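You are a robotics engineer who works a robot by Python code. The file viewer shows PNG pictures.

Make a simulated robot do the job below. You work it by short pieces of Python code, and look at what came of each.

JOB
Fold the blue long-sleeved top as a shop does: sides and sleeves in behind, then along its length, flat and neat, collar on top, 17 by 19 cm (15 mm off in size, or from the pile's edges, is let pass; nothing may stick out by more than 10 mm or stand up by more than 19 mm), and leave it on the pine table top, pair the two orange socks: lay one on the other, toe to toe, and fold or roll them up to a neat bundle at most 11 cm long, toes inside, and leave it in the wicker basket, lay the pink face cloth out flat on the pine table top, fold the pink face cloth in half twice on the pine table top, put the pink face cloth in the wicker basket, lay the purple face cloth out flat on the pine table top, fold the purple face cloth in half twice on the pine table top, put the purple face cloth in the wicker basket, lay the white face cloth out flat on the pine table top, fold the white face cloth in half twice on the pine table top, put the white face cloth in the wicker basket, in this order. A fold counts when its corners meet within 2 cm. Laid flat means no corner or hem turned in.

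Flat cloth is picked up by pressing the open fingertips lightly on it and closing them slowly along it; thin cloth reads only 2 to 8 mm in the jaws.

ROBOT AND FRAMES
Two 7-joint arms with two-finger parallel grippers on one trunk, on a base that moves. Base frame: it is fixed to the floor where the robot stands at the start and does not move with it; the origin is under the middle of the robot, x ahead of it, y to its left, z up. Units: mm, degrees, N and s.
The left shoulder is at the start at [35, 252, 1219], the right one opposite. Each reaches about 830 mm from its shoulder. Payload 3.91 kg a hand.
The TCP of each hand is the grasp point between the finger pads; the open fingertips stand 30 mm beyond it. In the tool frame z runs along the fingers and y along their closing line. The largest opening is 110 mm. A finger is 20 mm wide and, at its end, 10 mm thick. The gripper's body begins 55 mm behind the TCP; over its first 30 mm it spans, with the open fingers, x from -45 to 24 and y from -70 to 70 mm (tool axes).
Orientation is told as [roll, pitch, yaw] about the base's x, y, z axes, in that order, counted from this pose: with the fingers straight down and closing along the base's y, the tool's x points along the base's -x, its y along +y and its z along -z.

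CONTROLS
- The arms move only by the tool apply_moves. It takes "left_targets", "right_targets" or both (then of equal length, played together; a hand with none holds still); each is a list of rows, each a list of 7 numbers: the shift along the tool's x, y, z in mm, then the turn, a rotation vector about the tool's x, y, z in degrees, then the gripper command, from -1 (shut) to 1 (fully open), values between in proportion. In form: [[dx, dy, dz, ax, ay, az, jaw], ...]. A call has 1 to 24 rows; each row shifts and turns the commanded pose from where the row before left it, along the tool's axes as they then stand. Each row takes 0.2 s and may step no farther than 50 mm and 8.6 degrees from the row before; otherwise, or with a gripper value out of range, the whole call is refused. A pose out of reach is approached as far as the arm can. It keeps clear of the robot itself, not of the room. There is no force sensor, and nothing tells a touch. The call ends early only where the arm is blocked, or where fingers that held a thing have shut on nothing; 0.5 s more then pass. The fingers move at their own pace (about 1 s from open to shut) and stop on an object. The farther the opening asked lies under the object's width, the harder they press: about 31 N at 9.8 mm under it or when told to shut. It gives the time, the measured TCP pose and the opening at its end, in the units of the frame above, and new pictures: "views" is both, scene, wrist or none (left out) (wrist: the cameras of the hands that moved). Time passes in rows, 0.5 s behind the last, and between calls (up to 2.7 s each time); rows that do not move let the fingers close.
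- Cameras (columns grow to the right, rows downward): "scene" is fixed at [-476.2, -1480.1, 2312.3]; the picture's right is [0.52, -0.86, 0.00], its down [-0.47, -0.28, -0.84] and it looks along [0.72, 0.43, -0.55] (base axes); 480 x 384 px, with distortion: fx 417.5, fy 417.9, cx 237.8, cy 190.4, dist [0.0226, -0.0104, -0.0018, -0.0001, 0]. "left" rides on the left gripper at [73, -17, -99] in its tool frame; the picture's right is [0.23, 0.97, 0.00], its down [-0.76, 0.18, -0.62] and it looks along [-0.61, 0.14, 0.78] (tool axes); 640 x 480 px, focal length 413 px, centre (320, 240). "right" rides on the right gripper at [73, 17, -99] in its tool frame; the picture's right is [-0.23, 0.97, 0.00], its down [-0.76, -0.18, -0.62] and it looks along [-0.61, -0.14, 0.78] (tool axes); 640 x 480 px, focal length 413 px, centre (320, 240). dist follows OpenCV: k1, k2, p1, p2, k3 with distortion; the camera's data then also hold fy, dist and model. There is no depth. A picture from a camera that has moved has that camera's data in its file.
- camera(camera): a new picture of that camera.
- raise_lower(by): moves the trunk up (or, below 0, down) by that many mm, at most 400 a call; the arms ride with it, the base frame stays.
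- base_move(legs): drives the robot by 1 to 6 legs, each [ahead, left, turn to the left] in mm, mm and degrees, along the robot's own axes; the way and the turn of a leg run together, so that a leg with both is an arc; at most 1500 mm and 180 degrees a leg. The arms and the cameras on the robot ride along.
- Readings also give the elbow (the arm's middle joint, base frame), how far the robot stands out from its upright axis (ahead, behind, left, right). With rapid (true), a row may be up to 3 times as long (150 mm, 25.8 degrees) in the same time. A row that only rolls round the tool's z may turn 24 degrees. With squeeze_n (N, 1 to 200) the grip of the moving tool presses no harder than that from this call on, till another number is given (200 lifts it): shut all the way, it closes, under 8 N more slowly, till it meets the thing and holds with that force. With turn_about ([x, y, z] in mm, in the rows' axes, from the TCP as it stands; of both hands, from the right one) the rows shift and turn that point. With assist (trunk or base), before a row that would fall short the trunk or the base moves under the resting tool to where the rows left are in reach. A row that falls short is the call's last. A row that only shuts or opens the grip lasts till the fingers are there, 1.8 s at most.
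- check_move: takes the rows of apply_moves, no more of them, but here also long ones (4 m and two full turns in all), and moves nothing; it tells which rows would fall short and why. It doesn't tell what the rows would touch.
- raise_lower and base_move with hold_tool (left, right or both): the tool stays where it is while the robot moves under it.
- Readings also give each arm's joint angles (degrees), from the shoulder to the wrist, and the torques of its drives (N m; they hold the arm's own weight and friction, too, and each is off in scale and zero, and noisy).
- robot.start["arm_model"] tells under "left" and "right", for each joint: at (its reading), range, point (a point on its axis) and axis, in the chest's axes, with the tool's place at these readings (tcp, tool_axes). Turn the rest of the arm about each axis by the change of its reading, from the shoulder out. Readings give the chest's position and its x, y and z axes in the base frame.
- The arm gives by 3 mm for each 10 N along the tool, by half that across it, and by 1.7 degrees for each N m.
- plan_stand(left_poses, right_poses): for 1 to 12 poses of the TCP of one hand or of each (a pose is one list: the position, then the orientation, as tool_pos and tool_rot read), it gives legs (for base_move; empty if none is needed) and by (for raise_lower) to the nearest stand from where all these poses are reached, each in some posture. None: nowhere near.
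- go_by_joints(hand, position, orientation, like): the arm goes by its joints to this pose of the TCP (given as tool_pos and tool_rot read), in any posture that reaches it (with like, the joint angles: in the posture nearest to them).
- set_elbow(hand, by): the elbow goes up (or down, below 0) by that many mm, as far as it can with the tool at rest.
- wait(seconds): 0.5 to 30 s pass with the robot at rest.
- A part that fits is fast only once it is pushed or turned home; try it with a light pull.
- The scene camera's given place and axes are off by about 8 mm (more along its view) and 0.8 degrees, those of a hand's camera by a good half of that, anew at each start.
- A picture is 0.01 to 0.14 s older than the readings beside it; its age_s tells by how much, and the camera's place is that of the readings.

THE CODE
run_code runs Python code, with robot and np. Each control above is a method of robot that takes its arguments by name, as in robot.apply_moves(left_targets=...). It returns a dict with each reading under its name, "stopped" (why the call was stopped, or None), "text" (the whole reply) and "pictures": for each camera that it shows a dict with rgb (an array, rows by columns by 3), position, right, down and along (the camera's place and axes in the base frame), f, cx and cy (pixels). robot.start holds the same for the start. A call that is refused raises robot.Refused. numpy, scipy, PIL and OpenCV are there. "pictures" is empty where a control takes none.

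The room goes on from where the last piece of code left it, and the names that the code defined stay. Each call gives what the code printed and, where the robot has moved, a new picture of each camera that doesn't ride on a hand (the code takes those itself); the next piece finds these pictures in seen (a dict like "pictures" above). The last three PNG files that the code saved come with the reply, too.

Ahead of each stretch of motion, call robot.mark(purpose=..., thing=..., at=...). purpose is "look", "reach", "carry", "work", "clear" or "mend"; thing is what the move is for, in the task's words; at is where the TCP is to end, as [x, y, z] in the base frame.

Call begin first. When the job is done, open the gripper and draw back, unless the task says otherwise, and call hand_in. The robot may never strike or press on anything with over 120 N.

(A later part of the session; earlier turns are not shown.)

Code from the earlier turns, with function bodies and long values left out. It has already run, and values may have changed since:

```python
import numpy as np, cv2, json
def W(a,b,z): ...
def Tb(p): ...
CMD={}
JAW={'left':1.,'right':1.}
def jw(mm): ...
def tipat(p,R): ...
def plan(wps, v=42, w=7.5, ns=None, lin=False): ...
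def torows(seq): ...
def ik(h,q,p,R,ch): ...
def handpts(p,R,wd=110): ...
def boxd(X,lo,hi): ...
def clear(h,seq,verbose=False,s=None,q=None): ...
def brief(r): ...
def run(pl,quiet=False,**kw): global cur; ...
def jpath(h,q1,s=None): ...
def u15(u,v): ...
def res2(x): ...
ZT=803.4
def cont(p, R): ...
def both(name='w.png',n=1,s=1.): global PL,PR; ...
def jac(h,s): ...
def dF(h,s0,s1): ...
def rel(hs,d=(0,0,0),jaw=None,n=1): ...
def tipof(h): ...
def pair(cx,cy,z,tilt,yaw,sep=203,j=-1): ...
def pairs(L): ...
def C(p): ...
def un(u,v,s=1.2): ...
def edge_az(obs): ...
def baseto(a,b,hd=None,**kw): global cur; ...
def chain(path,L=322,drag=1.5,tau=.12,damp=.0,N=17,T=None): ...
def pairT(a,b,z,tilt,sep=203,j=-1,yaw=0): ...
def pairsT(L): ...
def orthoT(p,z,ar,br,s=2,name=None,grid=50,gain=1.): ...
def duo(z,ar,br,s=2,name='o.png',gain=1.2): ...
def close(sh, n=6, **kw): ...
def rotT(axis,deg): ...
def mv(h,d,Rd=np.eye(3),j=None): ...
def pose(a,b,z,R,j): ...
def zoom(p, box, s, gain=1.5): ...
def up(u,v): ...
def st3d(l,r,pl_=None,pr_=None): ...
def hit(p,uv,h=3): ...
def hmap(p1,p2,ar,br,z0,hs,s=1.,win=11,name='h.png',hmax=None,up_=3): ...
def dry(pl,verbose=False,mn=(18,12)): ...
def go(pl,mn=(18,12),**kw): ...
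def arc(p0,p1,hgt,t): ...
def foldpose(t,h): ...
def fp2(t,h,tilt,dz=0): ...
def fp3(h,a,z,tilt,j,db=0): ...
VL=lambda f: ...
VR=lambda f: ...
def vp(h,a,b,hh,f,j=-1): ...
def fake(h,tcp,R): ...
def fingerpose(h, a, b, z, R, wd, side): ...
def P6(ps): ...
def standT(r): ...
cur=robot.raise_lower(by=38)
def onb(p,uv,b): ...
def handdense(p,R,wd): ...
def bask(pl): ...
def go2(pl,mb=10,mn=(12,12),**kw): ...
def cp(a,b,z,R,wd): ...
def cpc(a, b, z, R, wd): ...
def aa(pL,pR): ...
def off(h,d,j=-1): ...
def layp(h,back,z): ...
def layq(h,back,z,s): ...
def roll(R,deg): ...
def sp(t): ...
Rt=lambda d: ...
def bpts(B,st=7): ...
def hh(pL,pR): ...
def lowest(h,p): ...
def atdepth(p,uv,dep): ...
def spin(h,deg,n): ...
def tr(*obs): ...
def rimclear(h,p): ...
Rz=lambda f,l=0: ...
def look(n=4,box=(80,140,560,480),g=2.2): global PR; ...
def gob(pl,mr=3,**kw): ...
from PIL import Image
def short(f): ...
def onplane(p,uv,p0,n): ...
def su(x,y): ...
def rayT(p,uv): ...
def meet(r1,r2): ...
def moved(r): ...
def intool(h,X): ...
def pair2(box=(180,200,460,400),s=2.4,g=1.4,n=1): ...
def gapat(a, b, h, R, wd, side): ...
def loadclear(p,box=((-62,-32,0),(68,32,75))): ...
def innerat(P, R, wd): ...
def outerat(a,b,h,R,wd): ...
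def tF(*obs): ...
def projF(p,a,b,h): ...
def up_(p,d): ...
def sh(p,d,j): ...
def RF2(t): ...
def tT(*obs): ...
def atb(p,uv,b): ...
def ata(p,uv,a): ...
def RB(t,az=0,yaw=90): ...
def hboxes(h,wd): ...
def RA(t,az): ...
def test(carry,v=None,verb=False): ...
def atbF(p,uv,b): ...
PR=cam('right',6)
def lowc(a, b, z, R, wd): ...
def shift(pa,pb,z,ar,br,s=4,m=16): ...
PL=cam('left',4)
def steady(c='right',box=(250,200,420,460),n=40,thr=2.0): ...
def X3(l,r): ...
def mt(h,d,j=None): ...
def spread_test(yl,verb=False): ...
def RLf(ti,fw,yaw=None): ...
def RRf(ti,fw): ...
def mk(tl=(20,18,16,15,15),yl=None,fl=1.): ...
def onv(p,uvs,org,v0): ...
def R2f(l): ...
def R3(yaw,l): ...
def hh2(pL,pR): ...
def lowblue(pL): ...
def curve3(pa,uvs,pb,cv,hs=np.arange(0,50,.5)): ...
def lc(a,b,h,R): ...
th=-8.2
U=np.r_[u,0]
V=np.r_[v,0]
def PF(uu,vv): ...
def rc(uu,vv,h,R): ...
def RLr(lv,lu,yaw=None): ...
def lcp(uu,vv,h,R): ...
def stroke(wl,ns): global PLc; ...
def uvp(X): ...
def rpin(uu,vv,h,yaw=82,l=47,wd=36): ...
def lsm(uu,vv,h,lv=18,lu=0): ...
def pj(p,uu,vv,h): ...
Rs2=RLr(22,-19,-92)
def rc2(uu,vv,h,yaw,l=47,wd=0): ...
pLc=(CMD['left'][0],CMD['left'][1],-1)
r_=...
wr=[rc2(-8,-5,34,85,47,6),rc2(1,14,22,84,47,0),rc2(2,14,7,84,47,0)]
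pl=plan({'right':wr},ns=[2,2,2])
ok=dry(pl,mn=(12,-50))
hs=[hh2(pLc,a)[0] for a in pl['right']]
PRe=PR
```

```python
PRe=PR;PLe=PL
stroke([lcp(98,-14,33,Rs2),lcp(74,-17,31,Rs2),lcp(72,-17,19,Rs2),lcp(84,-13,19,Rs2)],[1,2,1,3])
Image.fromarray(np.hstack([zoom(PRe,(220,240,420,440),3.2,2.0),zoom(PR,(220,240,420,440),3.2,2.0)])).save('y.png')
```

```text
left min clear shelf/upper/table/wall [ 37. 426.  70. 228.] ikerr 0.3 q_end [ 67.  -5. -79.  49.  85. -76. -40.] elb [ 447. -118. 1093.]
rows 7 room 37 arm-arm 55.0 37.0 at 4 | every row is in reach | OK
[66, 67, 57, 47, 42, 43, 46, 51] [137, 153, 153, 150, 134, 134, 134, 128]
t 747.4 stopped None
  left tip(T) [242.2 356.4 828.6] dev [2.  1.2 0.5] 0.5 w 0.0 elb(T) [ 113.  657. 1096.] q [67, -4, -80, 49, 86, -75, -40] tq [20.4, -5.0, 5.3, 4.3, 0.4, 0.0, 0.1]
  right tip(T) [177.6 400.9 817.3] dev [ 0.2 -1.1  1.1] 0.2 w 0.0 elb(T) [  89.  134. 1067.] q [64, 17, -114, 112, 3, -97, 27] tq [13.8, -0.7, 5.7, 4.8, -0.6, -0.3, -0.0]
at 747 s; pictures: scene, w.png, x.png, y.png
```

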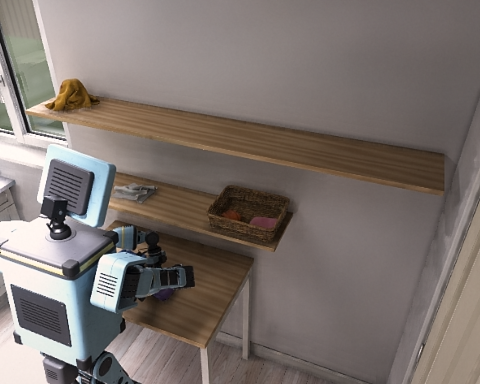

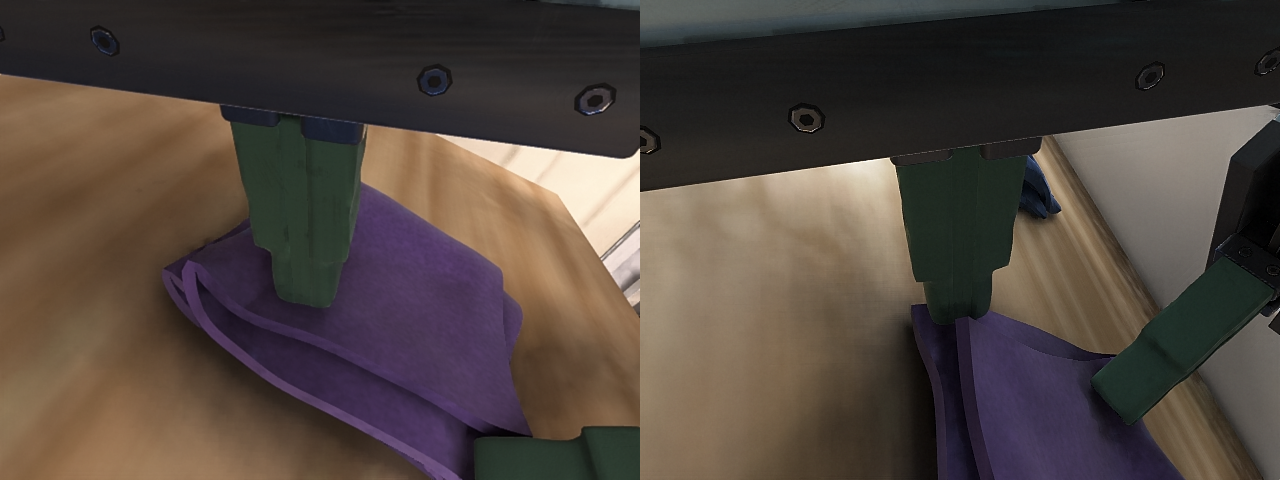

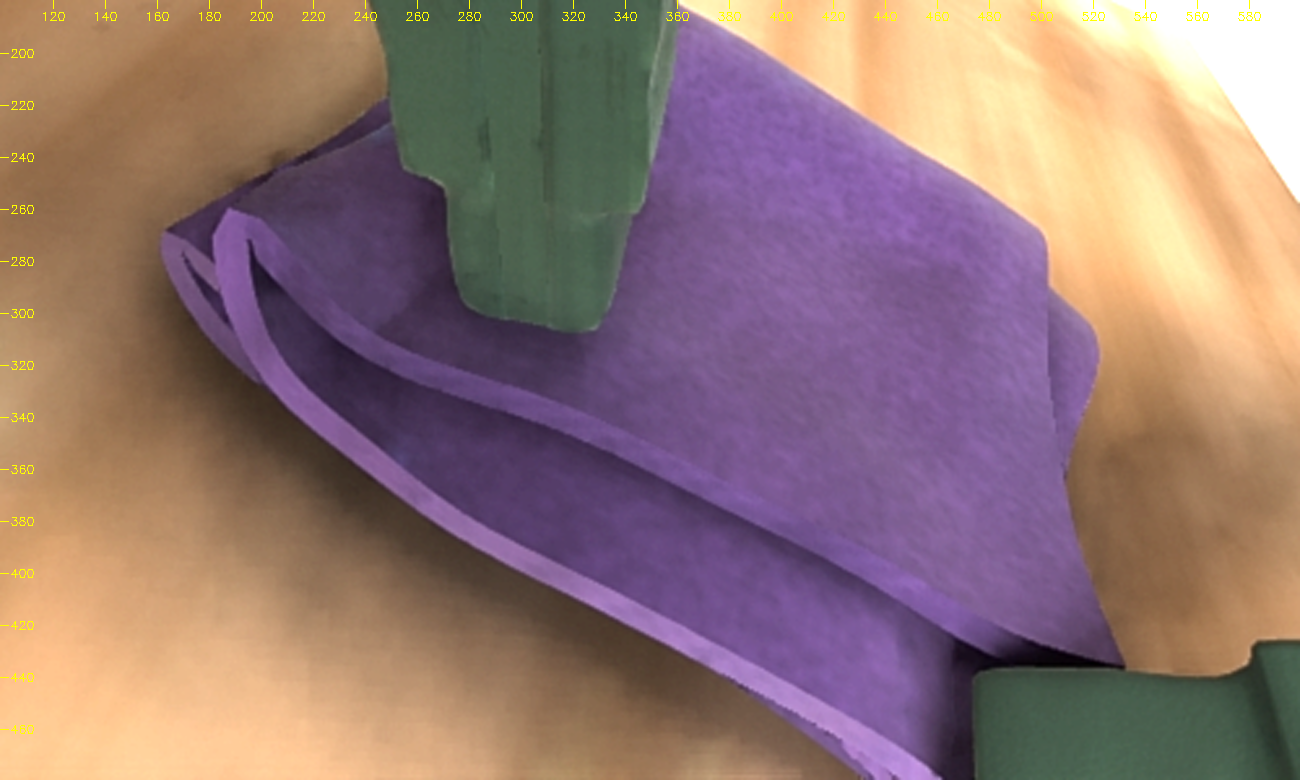

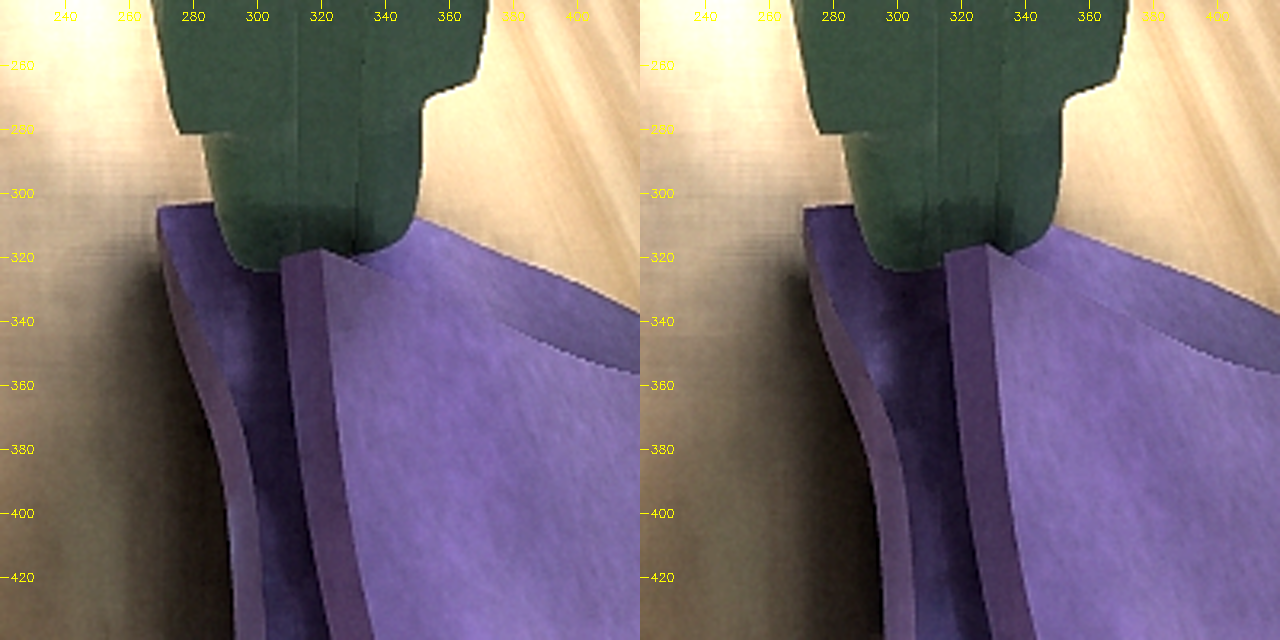

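```python
wl=[lcp(83,-12,36,Rs2),pose(225,400,ZT+60,RLr(24,-10,-95),-1),pose(190,442,ZT+58,RLr(24,-3,-95),-1)]
wr=[rc2(0,16,21,84,47,0),rc2(0,-30,50,84,44,30),rc2(18,-68,46,84,42,45)]
pl=plan({'left':wl,'right':wr},ns=[2,2,2])
ok=dry(pl,mn=(12,-50));hs=[hh2(a,b)[0] for a,b in zip(pl['left'],pl['right'])];print(hs,[lowblue(p) for p in pl['left']])
if ok and min(hs)>=15:
    robot.mark(purpose='clear',thing='purple face cloth',at=wr[-1][0].tolist())
    run(pl);both('w.png',5)
    Image.fromarray(np.hstack([zoom(PR,(140,170,340,370),3.3,2.0),zoom(PL,(270,210,470,410),3.3,1.9)])).save('x.png')
```

```text
left min clear shelf/upper/table/wall [ 29. 429.  70. 242.] ikerr 0.2 q_end [ 65.  23. -83.  98.  72. -67. -24.] elb [ 408.   37. 1089.]
right min clear shelf/upper/table/wall [161. 422.  20. 379.] ikerr 0.1 q_end [  72.   35. -111.  127.   11.  -90.   21.] elb [ 509. -731. 1126.]
rows 6 room 24 arm-arm 48.0 12.0 at 4 | every row is in reach | OK
[51, 54, 53, 34, 19, 34, 68] [128, 136, 145, 121, 126, 126, 124]
t 749.2 stopped None
  left tip(T) [191.9 442.4 861.7] dev [1.8 0.4 0.3] 0.5 w 0.0 elb(T) [  95.  816. 1090.] q [65, 23, -83, 98, 72, -67, -23] tq [18.1, -1.8, 7.5, 4.5, 0.2, 0.2, 0.0]
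  right tip(T) [198.8 316.  871.2] dev [ 0.1 -0.9  1.4] 0.3 w 45.0 elb(T) [  81.   38. 1127.] q [73, 35, -112, 127, 11, -90, 22] tq [14.1, 1.3, 5.9, 4.0, -0.6, -0.4, 0.0]
at 749 s; pictures: scene, w.png, x.png
```

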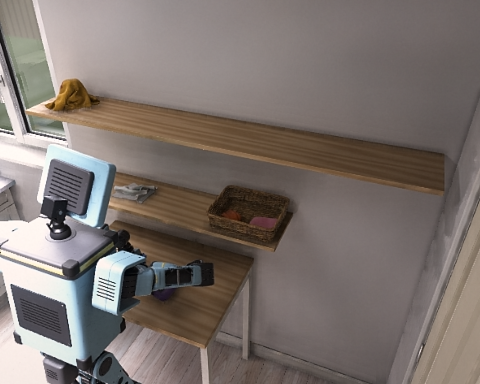

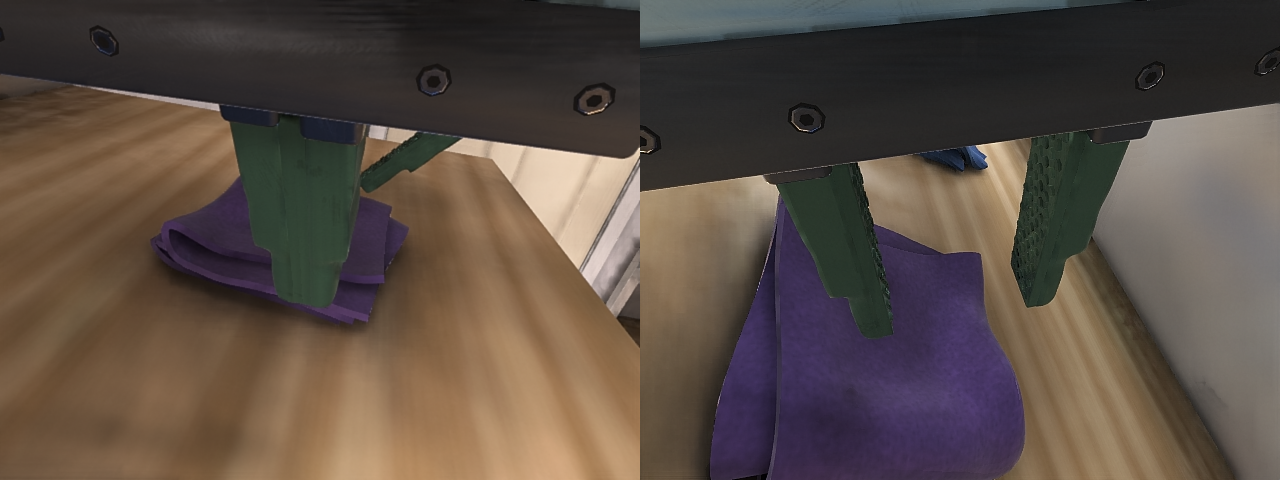

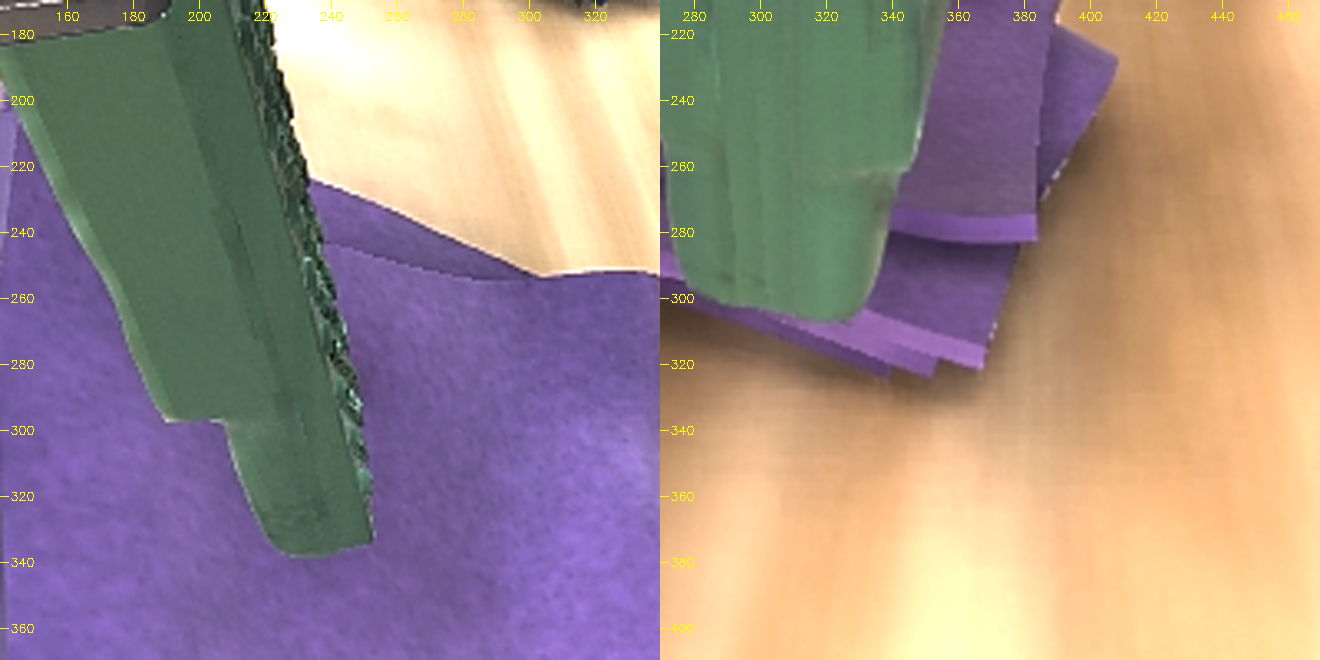

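```python
print('bottom',uvp(hit(PL,[(338.5,324.5)],1)),'top1',uvp(hit(PL,[(352.5,324)],5.5)),'inner',uvp(hit(PL,[(367.5,321)],12)),uvp(hit(PL,[(368,315)],16)))
r_=curve3(PL,[(383.5,274.5),(384,255),(386,230),(390,208)],PR,[(144,195),(142,240),(140,300),(139,400),(135,470)],np.arange(8,45,.25))
for r in r_: print('near hem',uvp(r[:2]),r[2:])
for h in (24,26,28,30): print(h,uvp(hit(PL,[(383.5,274.5)],h)),pj(PR,*uvp(hit(PL,[(383.5,274.5)],h))[0],h))
print('spine near',uvp(hit(PL,[(391,206)],20)),uvp(hit(PL,[(408,227)],10)),'far',uvp(hit(PL,[(151,241)],10)),uvp(hit(PL,[(161,230)],22)))
Image.fromarray(zoom(PR,(100,170,220,290),7,2.0)).save('x.png')
```

```text
bottom [[7.2 4.1]] top1 [[0.  6.1]] inner [[-7.1  8.5]] [[-6.6  8.9]]
near hem [-8.9 -8.1] (np.float64(30.75), np.float64(4.6))
near hem [ -6.5 -26.7] (np.float64(31.75), np.float64(0.3))
near hem [ -3.3 -63.7] (np.float64(29.5), np.float64(0.3))
near hem [ -1.5 -97.5] (np.float64(31.0), np.float64(0.6))
24 [[ -8.9 -19.3]] [130. 223.]
26 [[ -8.9 -15.9]] [133. 214.]
28 [[ -8.9 -12.6]] [136. 206.]
30 [[-8.9 -9.4]] [138. 197.]
spine near [[  -1.  -129.2]] [[ -17.6 -120.2]] far [[128.9  -9.8]] [[119.1  -6. ]]
at 749 s; pictures: x.png
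```

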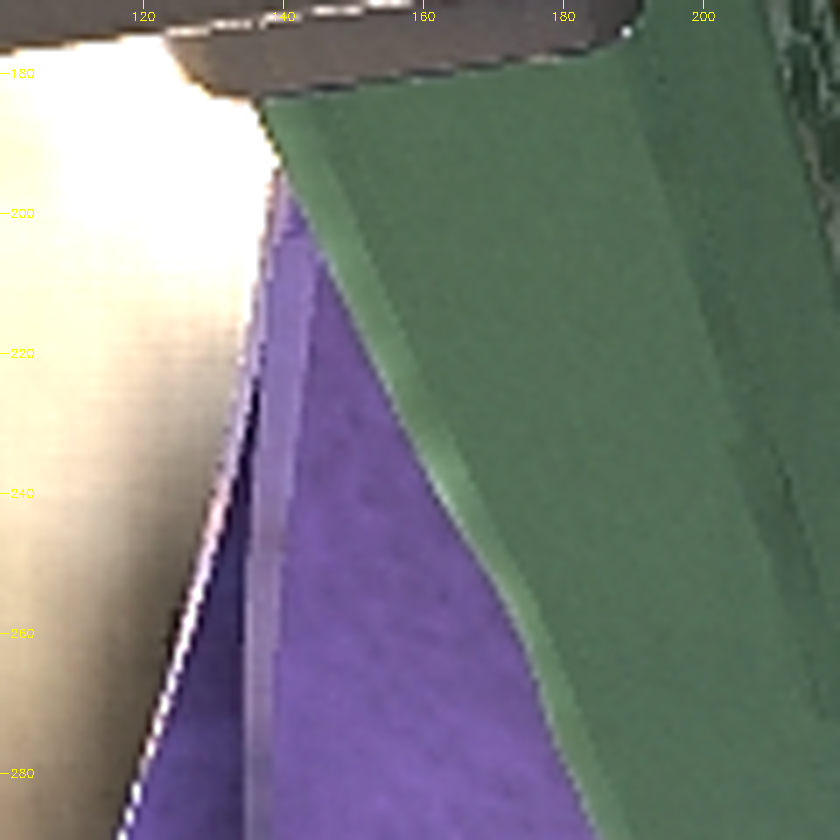

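```python
def lpn(uu,vv,h,wd,lv=12,lu=0,j=None):
    R=RLr(lv,lu,th-90);q=PF(uu,vv)-[2.2,.7];p=cpc(*q,ZT+h,R,wd);return (p[0],p[1],p[2] if j is None else j)
for yr,lr,vv in ((94,47,-84),(105,47,-92),(115,47,-95),(105,55,-92),(115,55,-95)):
    pr=rc2(-10,vv,5,yr,lr,0)
    print(yr,lr,[hh2(lpn(-1,-22,18,32,lv,-3),pr)[0] for lv in (8,14,20)],end=' ');clear('right',[pr])
```

```text
94 47 [0, 0, 10] right min clear shelf/upper/table/wall [200. 460.  18. 444.] ikerr 0.0 q_end [  66.   37. -123.  125.  -11.  -85.   24.] elb [ 484. -749. 1097.]
105 47 [3, 13, 24] right min clear shelf/upper/table/wall [210. 448.  18. 444.] ikerr 0.0 q_end [  69.   43. -127.  126.  -16.  -72.   18.] elb [ 476. -780. 1118.]
115 47 [12, 22, 32] right min clear shelf/upper/table/wall [220. 439.  18. 443.] ikerr 0.0 q_end [  71.   48. -129.  126.  -20.  -60.   14.] elb [ 469. -802. 1136.]
105 55 [11, 21, 30] right min clear shelf/upper/table/wall [217. 463.   3. 445.] ikerr 0.0 q_end [  66.   43. -129.  124.  -28.  -76.   24.] elb [ 470. -778. 1104.]
115 55 [21, 32, 42] right min clear shelf/upper/table/wall [229. 455.   3. 445.] ikerr 0.0 q_end [  68.   48. -131.  124.  -34.  -63.   21.] elb [ 461. -803. 1123.]
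at 749 s; pictures: none, as the robot has not moved
```

```python
wr=[rc2(-6,-84,38,98,46,45),rc2(-12,-95,20,111,48,45),rc2(-10,-96,4.5,111,48,45)]
wl=[lpn(10,35,56,18,22,-3),lpn(0,-14,44,32,16,-3),lpn(-1,-21,33,32,14,-3)]
pl=plan({'left':wl,'right':wr},ns=[2,2,2])
ok=dry(pl,mn=(12,-50));hs=[hh2(a,b)[0] for a,b in zip(pl['left'],pl['right'])];print(hs,hh2(lpn(-1,-21,18,32,14,-3),wr[-1]))
if ok and min(hs)>=15:
    robot.mark(purpose='mend',thing='purple face cloth',at=wl[-1][0].tolist())
    run(pl);both('w.png',4)
    Image.fromarray(zoom(PL,(200,220,460,460),4,1.7)).save('x.png')
```

```text
left min clear shelf/upper/table/wall [ 75. 438. 109. 330.] ikerr 0.2 q_end [ 67.   6. -89.  88.  66. -74. -17.] elb [ 440.  -55. 1088.]
right min clear shelf/upper/table/wall [170. 421.  32. 379.] ikerr 0.2 q_end [  73.   46. -127.  127.  -17.  -65.   15.] elb [ 477. -794. 1139.]
rows 6 room 32 arm-arm 71.0 32.0 at 6 | every row is in reach | OK
[68, 71, 65, 43, 23, 18, 15] (16, 0, [129.0, 351.0, 124.0], [-45.0, -36.0, -63.0])
t 750.8 stopped None
  left tip(T) [163.9 367.1 840.4] dev [ 1.8 -0.4  0.5] 0.7 w 31.5 elb(T) [ 112.  718. 1086.] q [66, 6, -89, 88, 66, -74, -16] tq [17.1, -3.6, 7.0, 4.7, 0.0, 0.3, 0.1]
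  right tip(T) [163.8 302.  831.7] dev [ 0.4 -0.8  1.2] 0.2 w 44.7 elb(T) [  32.  -24. 1133.] q [70, 48, -124, 128, -16, -64, 12] tq [12.7, 3.7, 4.8, 4.9, -0.5, -0.1, -0.0]
at 751 s; pictures: scene, w.png, x.png
```

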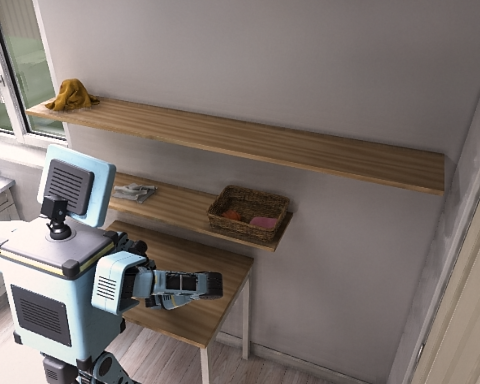

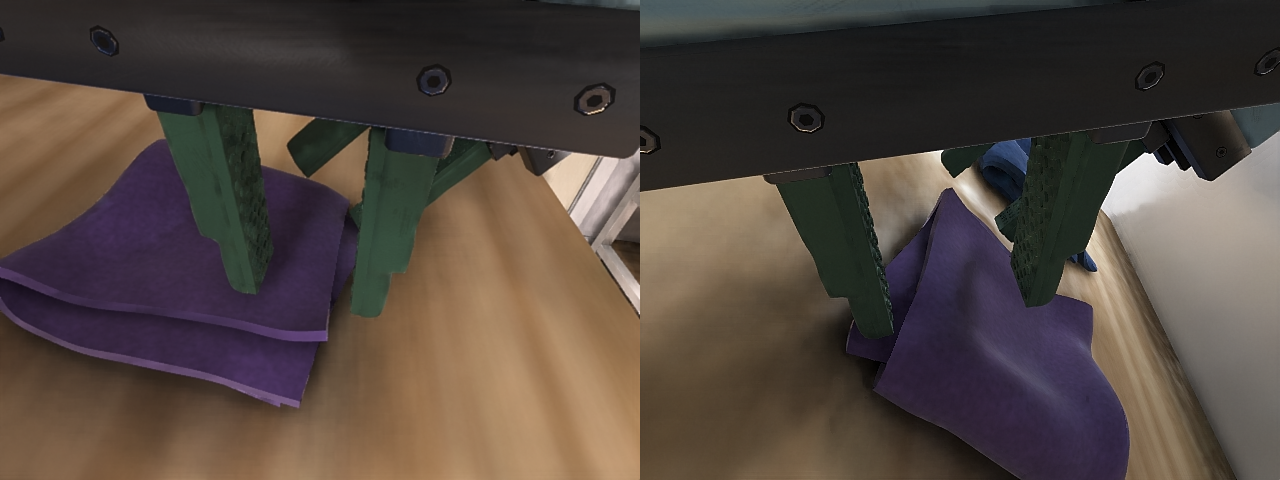

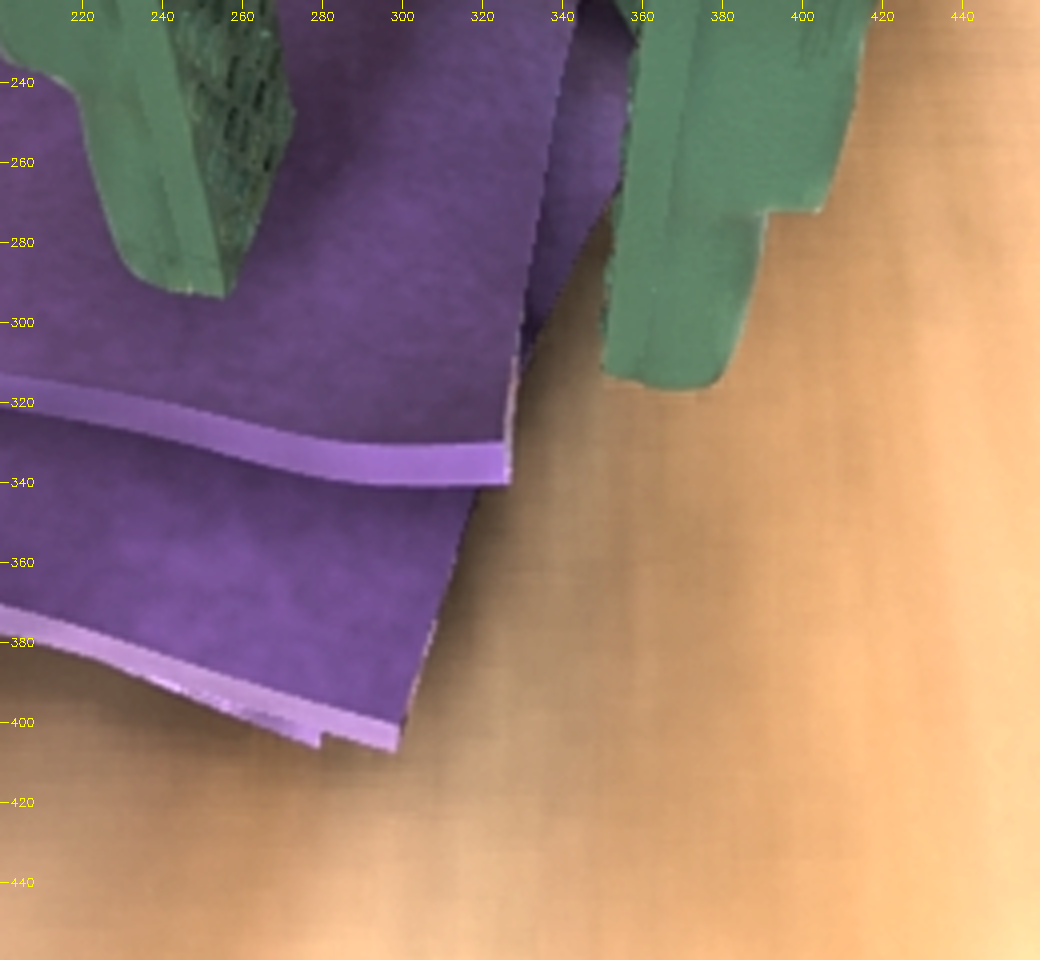

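```python
Image.fromarray(zoom(PR,(260,140,400,280),6,1.8)).save('y.png')
X,e=tT((PL,(326,330)),(PR,(312,189)));print(uvp(X),X[2],e)
wl=[lpn(0,-20,19,32,14,-3,JAW['left'])]
pl=plan({'left':wl},ns=[2]);PLe=PL
robot.mark(purpose='mend',thing='purple face cloth',at=wl[-1][0].tolist())
go(pl,mn=(12,-50));both('w.png',4)
Image.fromarray(np.hstack([zoom(PR,(250,130,410,290),4,1.8),zoom(PL,(220,240,380,400),4,1.7)])).save('x.png')
```

```text
[ -8.1 -12.3] 26.7 [2.9, 2.9]
left min clear shelf/upper/table/wall [104. 444.  95. 355.] ikerr 0.1 q_end [ 65.   6. -89.  86.  66. -73. -18.] elb [ 436.  -58. 1081.]
rows 2 room 95 arm-arm 32.0 35.0 at 0 | every row is in reach | OK
t 751.5 stopped None
  left tip(T) [165.6 369.3 826.7] dev [2.4 1.  0.7] 0.8 w 31.5 elb(T) [ 109.  719. 1081.] q [65, 6, -89, 86, 65, -72, -18] tq [17.7, -4.5, 6.9, 5.0, -0.0, 0.2, 0.1]
  right tip(T) [163.9 302.1 831.8] dev [ 0.4 -0.7  1.3] 0.1 w 44.7 elb(T) [  32.  -24. 1133.] q [70, 48, -124, 128, -16, -64, 12] tq [12.5, 3.9, 4.9, 5.0, -0.6, -0.2, -0.0]
at 752 s; pictures: scene, y.png, w.png, x.png
```

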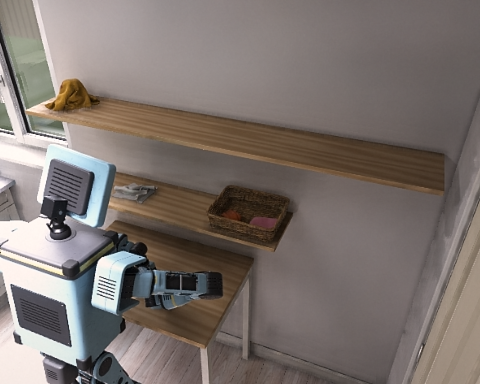

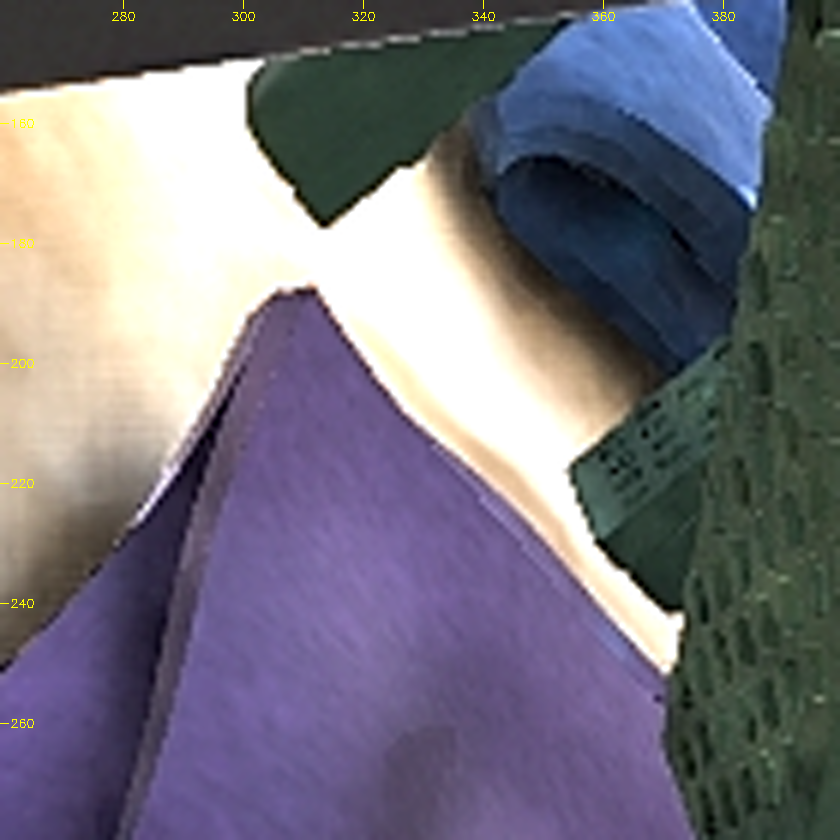

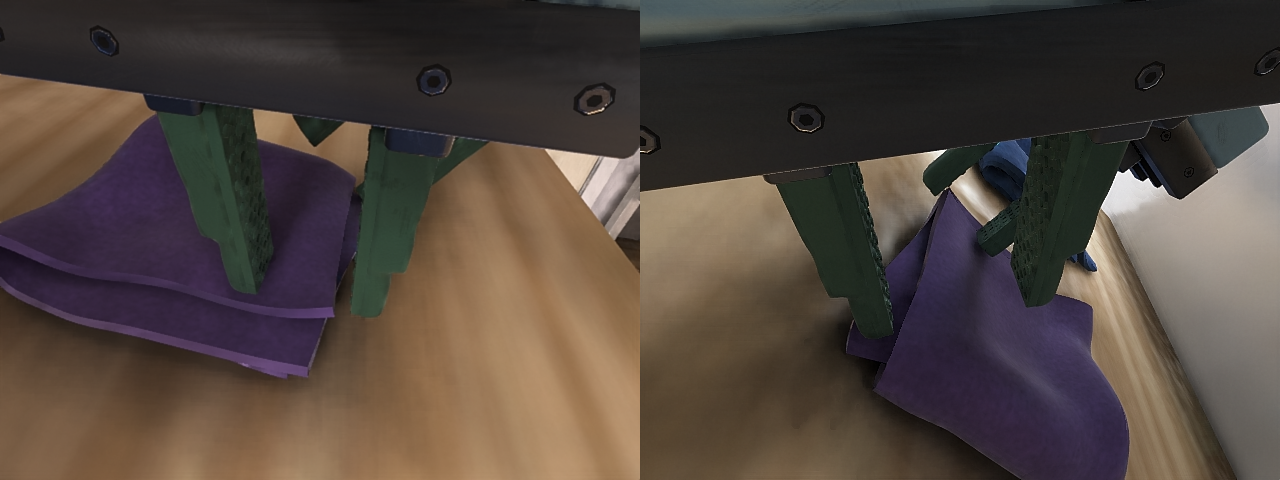

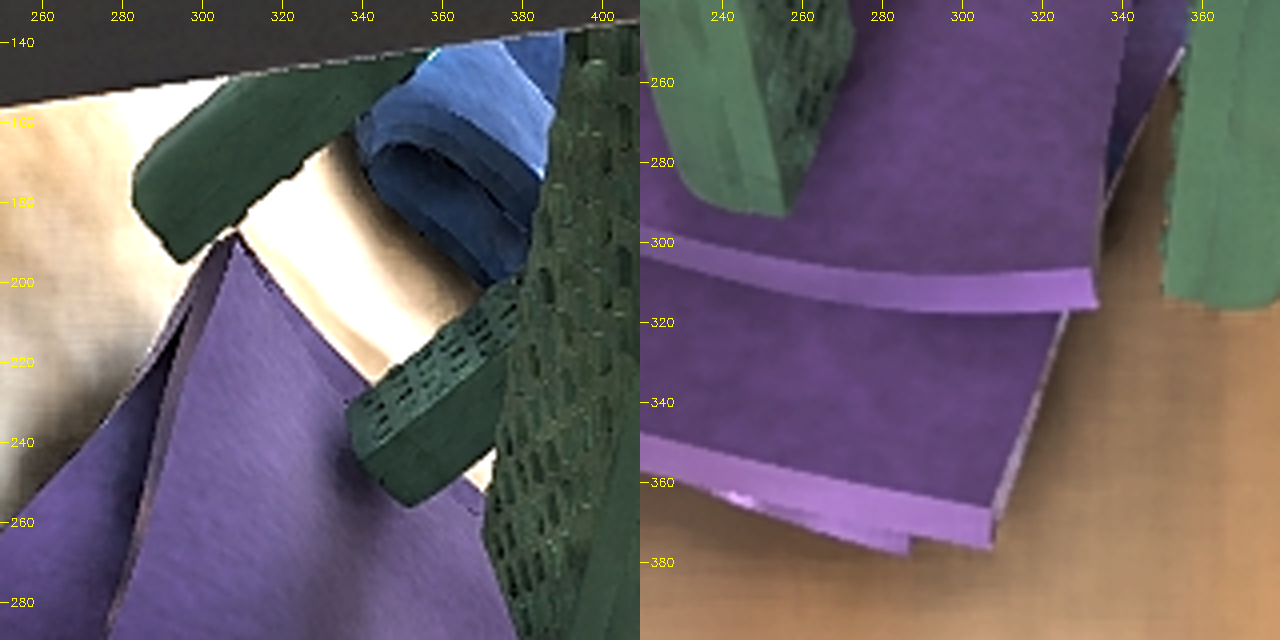

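```python
pA=lpn(0,-22.5,17.5,32,14,-3,JAW['left'])
pl=plan({'left':[pA,sh(pA,6*U,jw(15))]},ns=[1,4],lin=True)
go(pl,mn=(12,-50));both('w.png',3)
Image.fromarray(np.hstack([zoom(PR,(250,130,410,290),4,1.8),zoom(PL,(220,240,380,400),4,1.7)])).save('x.png')
```

```text
left min clear shelf/upper/table/wall [107. 450.  94. 350.] ikerr 0.0 q_end [ 65.   5. -89.  84.  66. -72. -19.] elb [ 437.  -63. 1081.]
rows 5 room 94 arm-arm 35.0 31.0 at 5 | every row is in reach | OK
t 752.8 stopped None
  left tip(T) [170.8 365.4 825.3] dev [2.1 0.3 0.9] 0.6 w 15.3 elb(T) [ 109.  712. 1081.] q [66, 5, -89, 84, 66, -72, -19] tq [18.1, -4.7, 6.8, 4.3, 0.1, 0.1, 0.1]
  right tip(T) [163.8 302.  831.8] dev [ 0.4 -0.8  1.3] 0.1 w 44.7 elb(T) [  32.  -24. 1133.] q [70, 48, -124, 128, -16, -64, 12] tq [12.0, 3.1, 4.7, 4.5, -0.6, -0.1, -0.1]
at 753 s; pictures: scene, w.png, x.png
```

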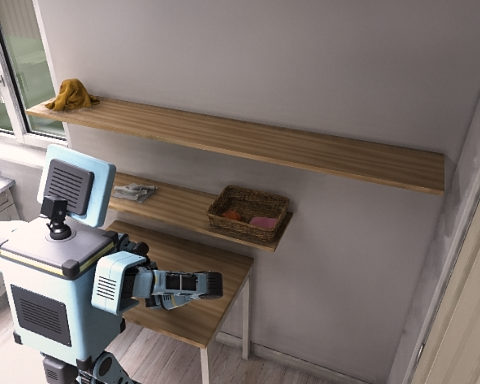

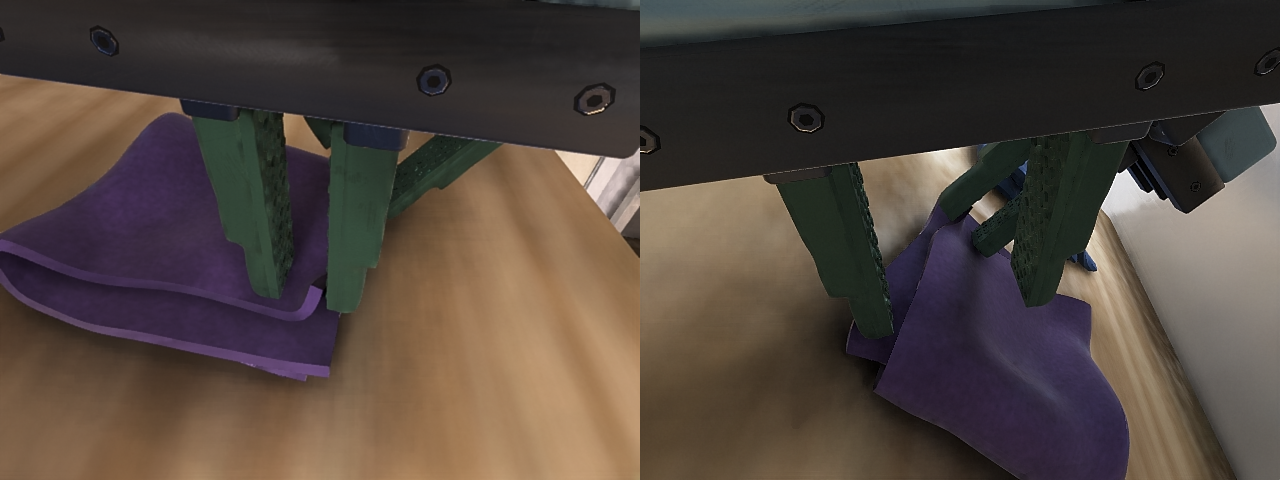

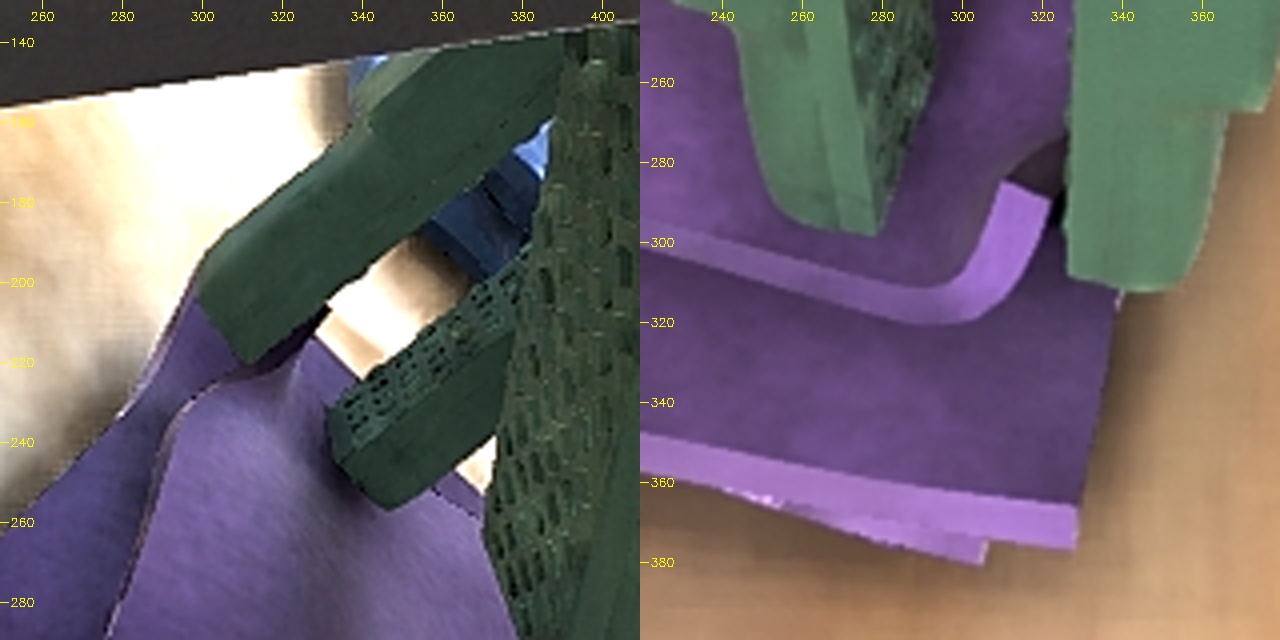

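```python
close({'left':2.5*U},3)
if cur['left_gripper_width']>1.7:
    t0=Tb(tipof('left'));print(uvp(t0),t0[2]-ZT)
    RLg=RLr(24,-3,th-90)
    wl=[pose(*(t0+[0,0,8]+4*V),RLr(18,-3,th-90),-1),pose(*(t0+[0,0,9]+19*V+6*U),RLg,-1)]
    go(plan({'left':wl},ns=[2,4]),mn=(12,-50));both('w.png',3)
    Image.fromarray(zoom(PL,(160,240,420,460),4,1.7)).save('x.png')
```

```text
t 758.8 stopped None
  left tip(T) [173.6 365.4 825.3] dev [2.4 0.6 0.9] 0.6 w 2.4 elb(T) [ 110.  712. 1082.] q [66, 5, -89, 83, 66, -72, -19] tq [17.9, -3.5, 6.8, 4.3, 0.1, 0.1, 0.0]
  right tip(T) [163.9 301.9 831.8] dev [ 0.5 -0.9  1.3] 0.1 w 45.0 elb(T) [  32.  -24. 1133.] q [70, 48, -124, 128, -16, -64, 12] tq [11.7, 3.6, 4.7, 4.9, -0.6, -0.1, -0.0]
[  6.4 -23.5] 21.075330310307663
left min clear shelf/upper/table/wall [ 97. 450.  94. 336.] ikerr 0.3 q_end [ 63.  13. -85.  88.  69. -65. -26.] elb [ 421.  -18. 1072.]
rows 6 room 94 arm-arm 31.0 35.0 at 0 | every row is in reach | OK
t 760.5 stopped None
  left tip(T) [182.5 383.  833.3] dev [ 2.7  0.2 -0.1] 0.5 w 2.4 elb(T) [ 100.  758. 1072.] q [63, 13, -85, 88, 69, -65, -26] tq [18.2, -3.5, 7.2, 4.8, 0.3, 0.2, 0.0]
  right tip(T) [164.  301.8 831.7] dev [ 0.6 -0.9  1.2] 0.1 w 45.0 elb(T) [  32.  -24. 1133.] q [70, 48, -124, 128, -16, -64, 12] tq [11.9, 2.9, 4.7, 5.1, -0.7, -0.2, -0.0]
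at 760 s; pictures: scene, w.png, x.png
```

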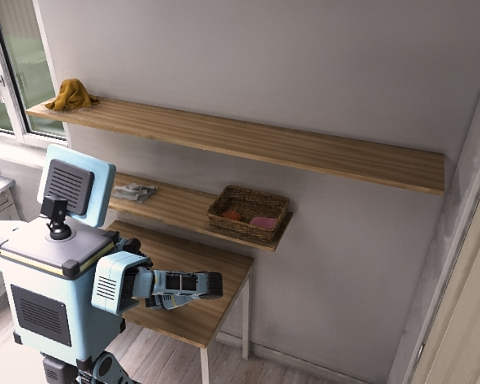

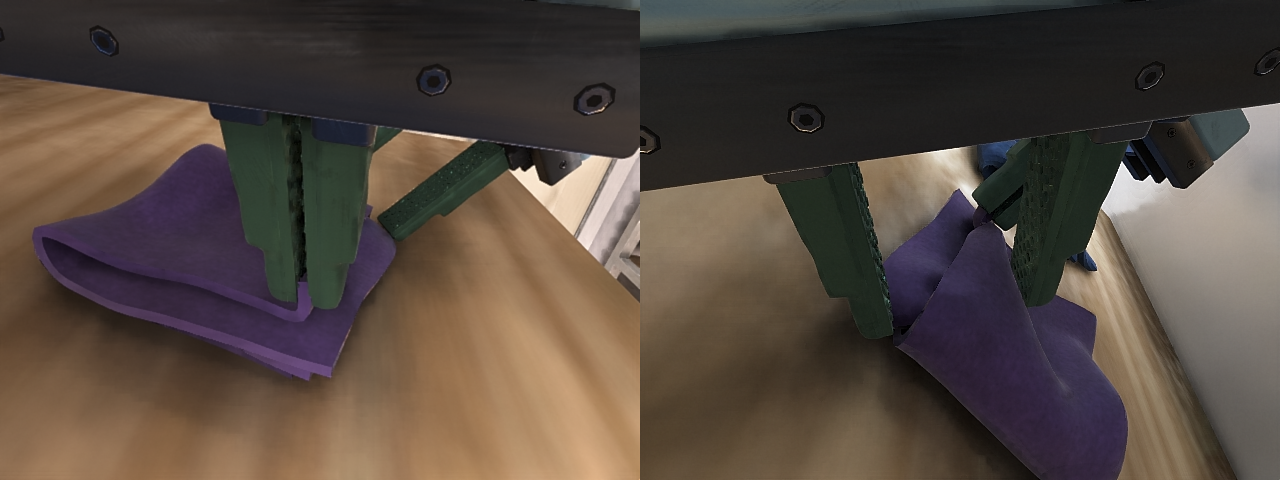

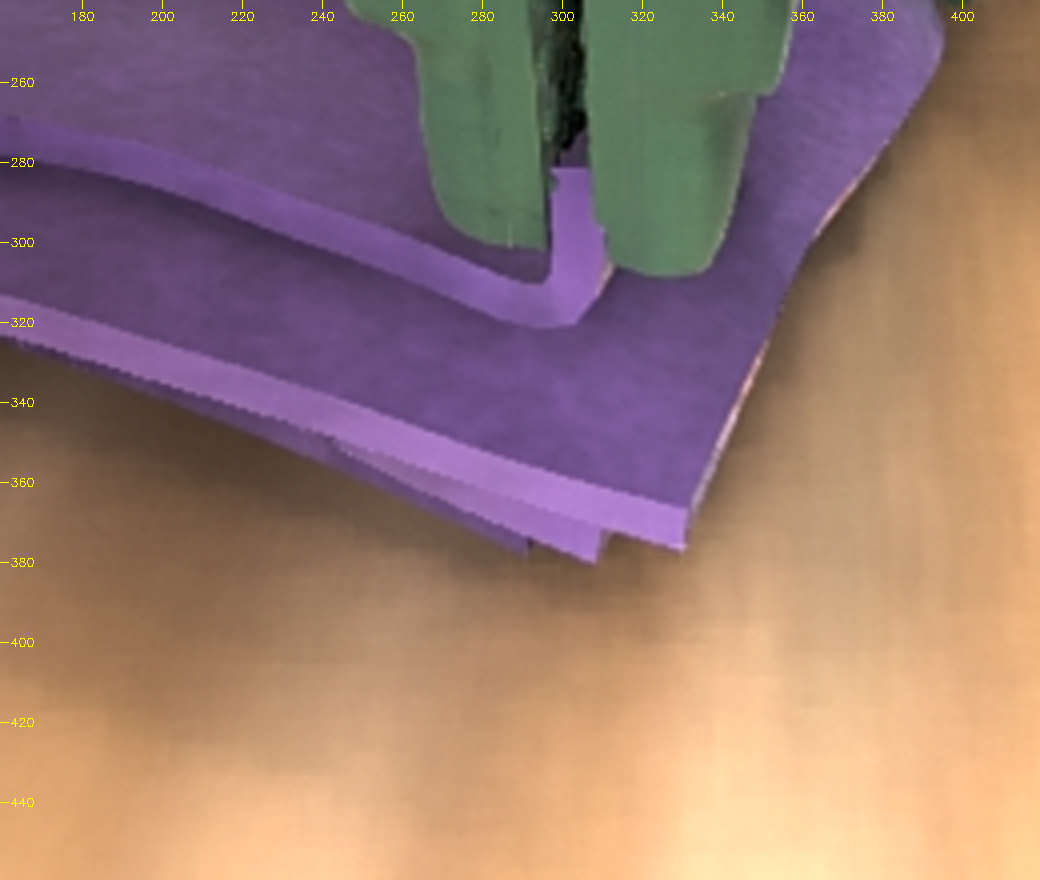

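```python
print('bottom',uvp(hit(PL,[(291.5,377.5)],1)),'top1',uvp(hit(PL,[(308.5,380)],5.5)),'inner',uvp(hit(PL,[(330.5,377)],12)))
X,e=tT((PL,(331,367)),(PR,(319,189)));print('inner',uvp(X),X[2],e)
print('outer bend',[uvp(hit(PL,[(297,320)],h)).tolist() for h in (20,23)],'spine',uvp(hit(PR,[(256,345)],10)))
Image.fromarray(zoom(PR,(200,170,440,420),4,2.0)).save('x.png')
```

```text
bottom [[12.8 13.9]] top1 [[ 6.3 17.1]] inner [[-0.8 19.4]]
inner [ 2.1 19.4] 17.1 [2.4, 2.4]
outer bend [[[15.2, 5.7]], [[14.6, 9.3]]] spine [[   4.7 -102.9]]
at 760 s; pictures: x.png
```

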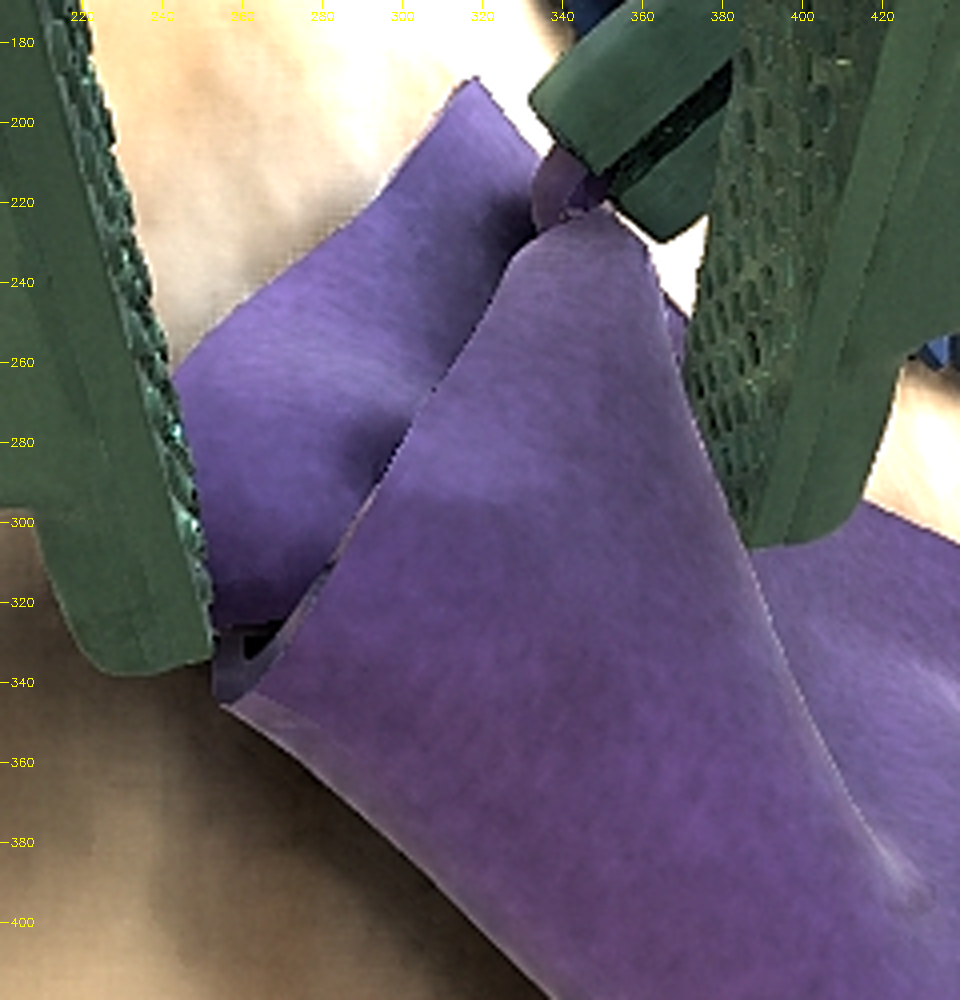

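```python
JR=JAW['right']
def rp_(uu,vv,h,yaw): p=rc2(uu,vv,h,yaw,48,45);return (p[0],p[1],JR)
wr=[rp_(-13,-95,16,108),rp_(-4,-79,20,98),rp_(-1.5,-79,4.5,96)]
pl=plan({'right':wr},ns=[1,2,2]);pLc=(CMD['left'][0],CMD['left'][1],-1)
ok=dry(pl,mn=(12,-50));hs=[hh2(pLc,a)[0] for a in pl['right']];print(hs)
if ok and min(hs)>=15:
    robot.mark(purpose='mend',thing='purple face cloth',at=wr[-1][0].tolist())
    run(pl);both('w.png',3)
    Image.fromarray(np.hstack([zoom(PR,(160,150,400,400),2.7,2.0),zoom(PL,(220,170,460,420),2.7,1.7)])).save('x.png')
```

```text
right min clear shelf/upper/table/wall [204. 443.  32. 405.] ikerr 0.2 q_end [  65.   40. -118.  125.  -10.  -81.   18.] elb [ 480. -760. 1101.]
rows 5 room 32 arm-arm 50.0 36.0 at 5 | every row is in reach | OK
[48, 47, 37, 29, 27, 26]
t 761.8 stopped None
  left tip(T) [182.6 382.9 833.4] dev [ 2.8  0.2 -0. ] 0.5 w 2.4 elb(T) [ 100.  758. 1072.] q [63, 13, -85, 88, 69, -65, -26] tq [17.3, -3.2, 7.0, 5.0, 0.2, 0.3, 0.1]
  right tip(T) [175.9 312.7 832.2] dev [ 0.3 -0.4  1.6] 0.2 w 44.4 elb(T) [  46.   13. 1099.] q [65, 40, -116, 126, -10, -81, 17] tq [11.1, 3.2, 4.2, 5.2, -0.3, -0.1, -0.0]
at 762 s; pictures: scene, w.png, x.png
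```

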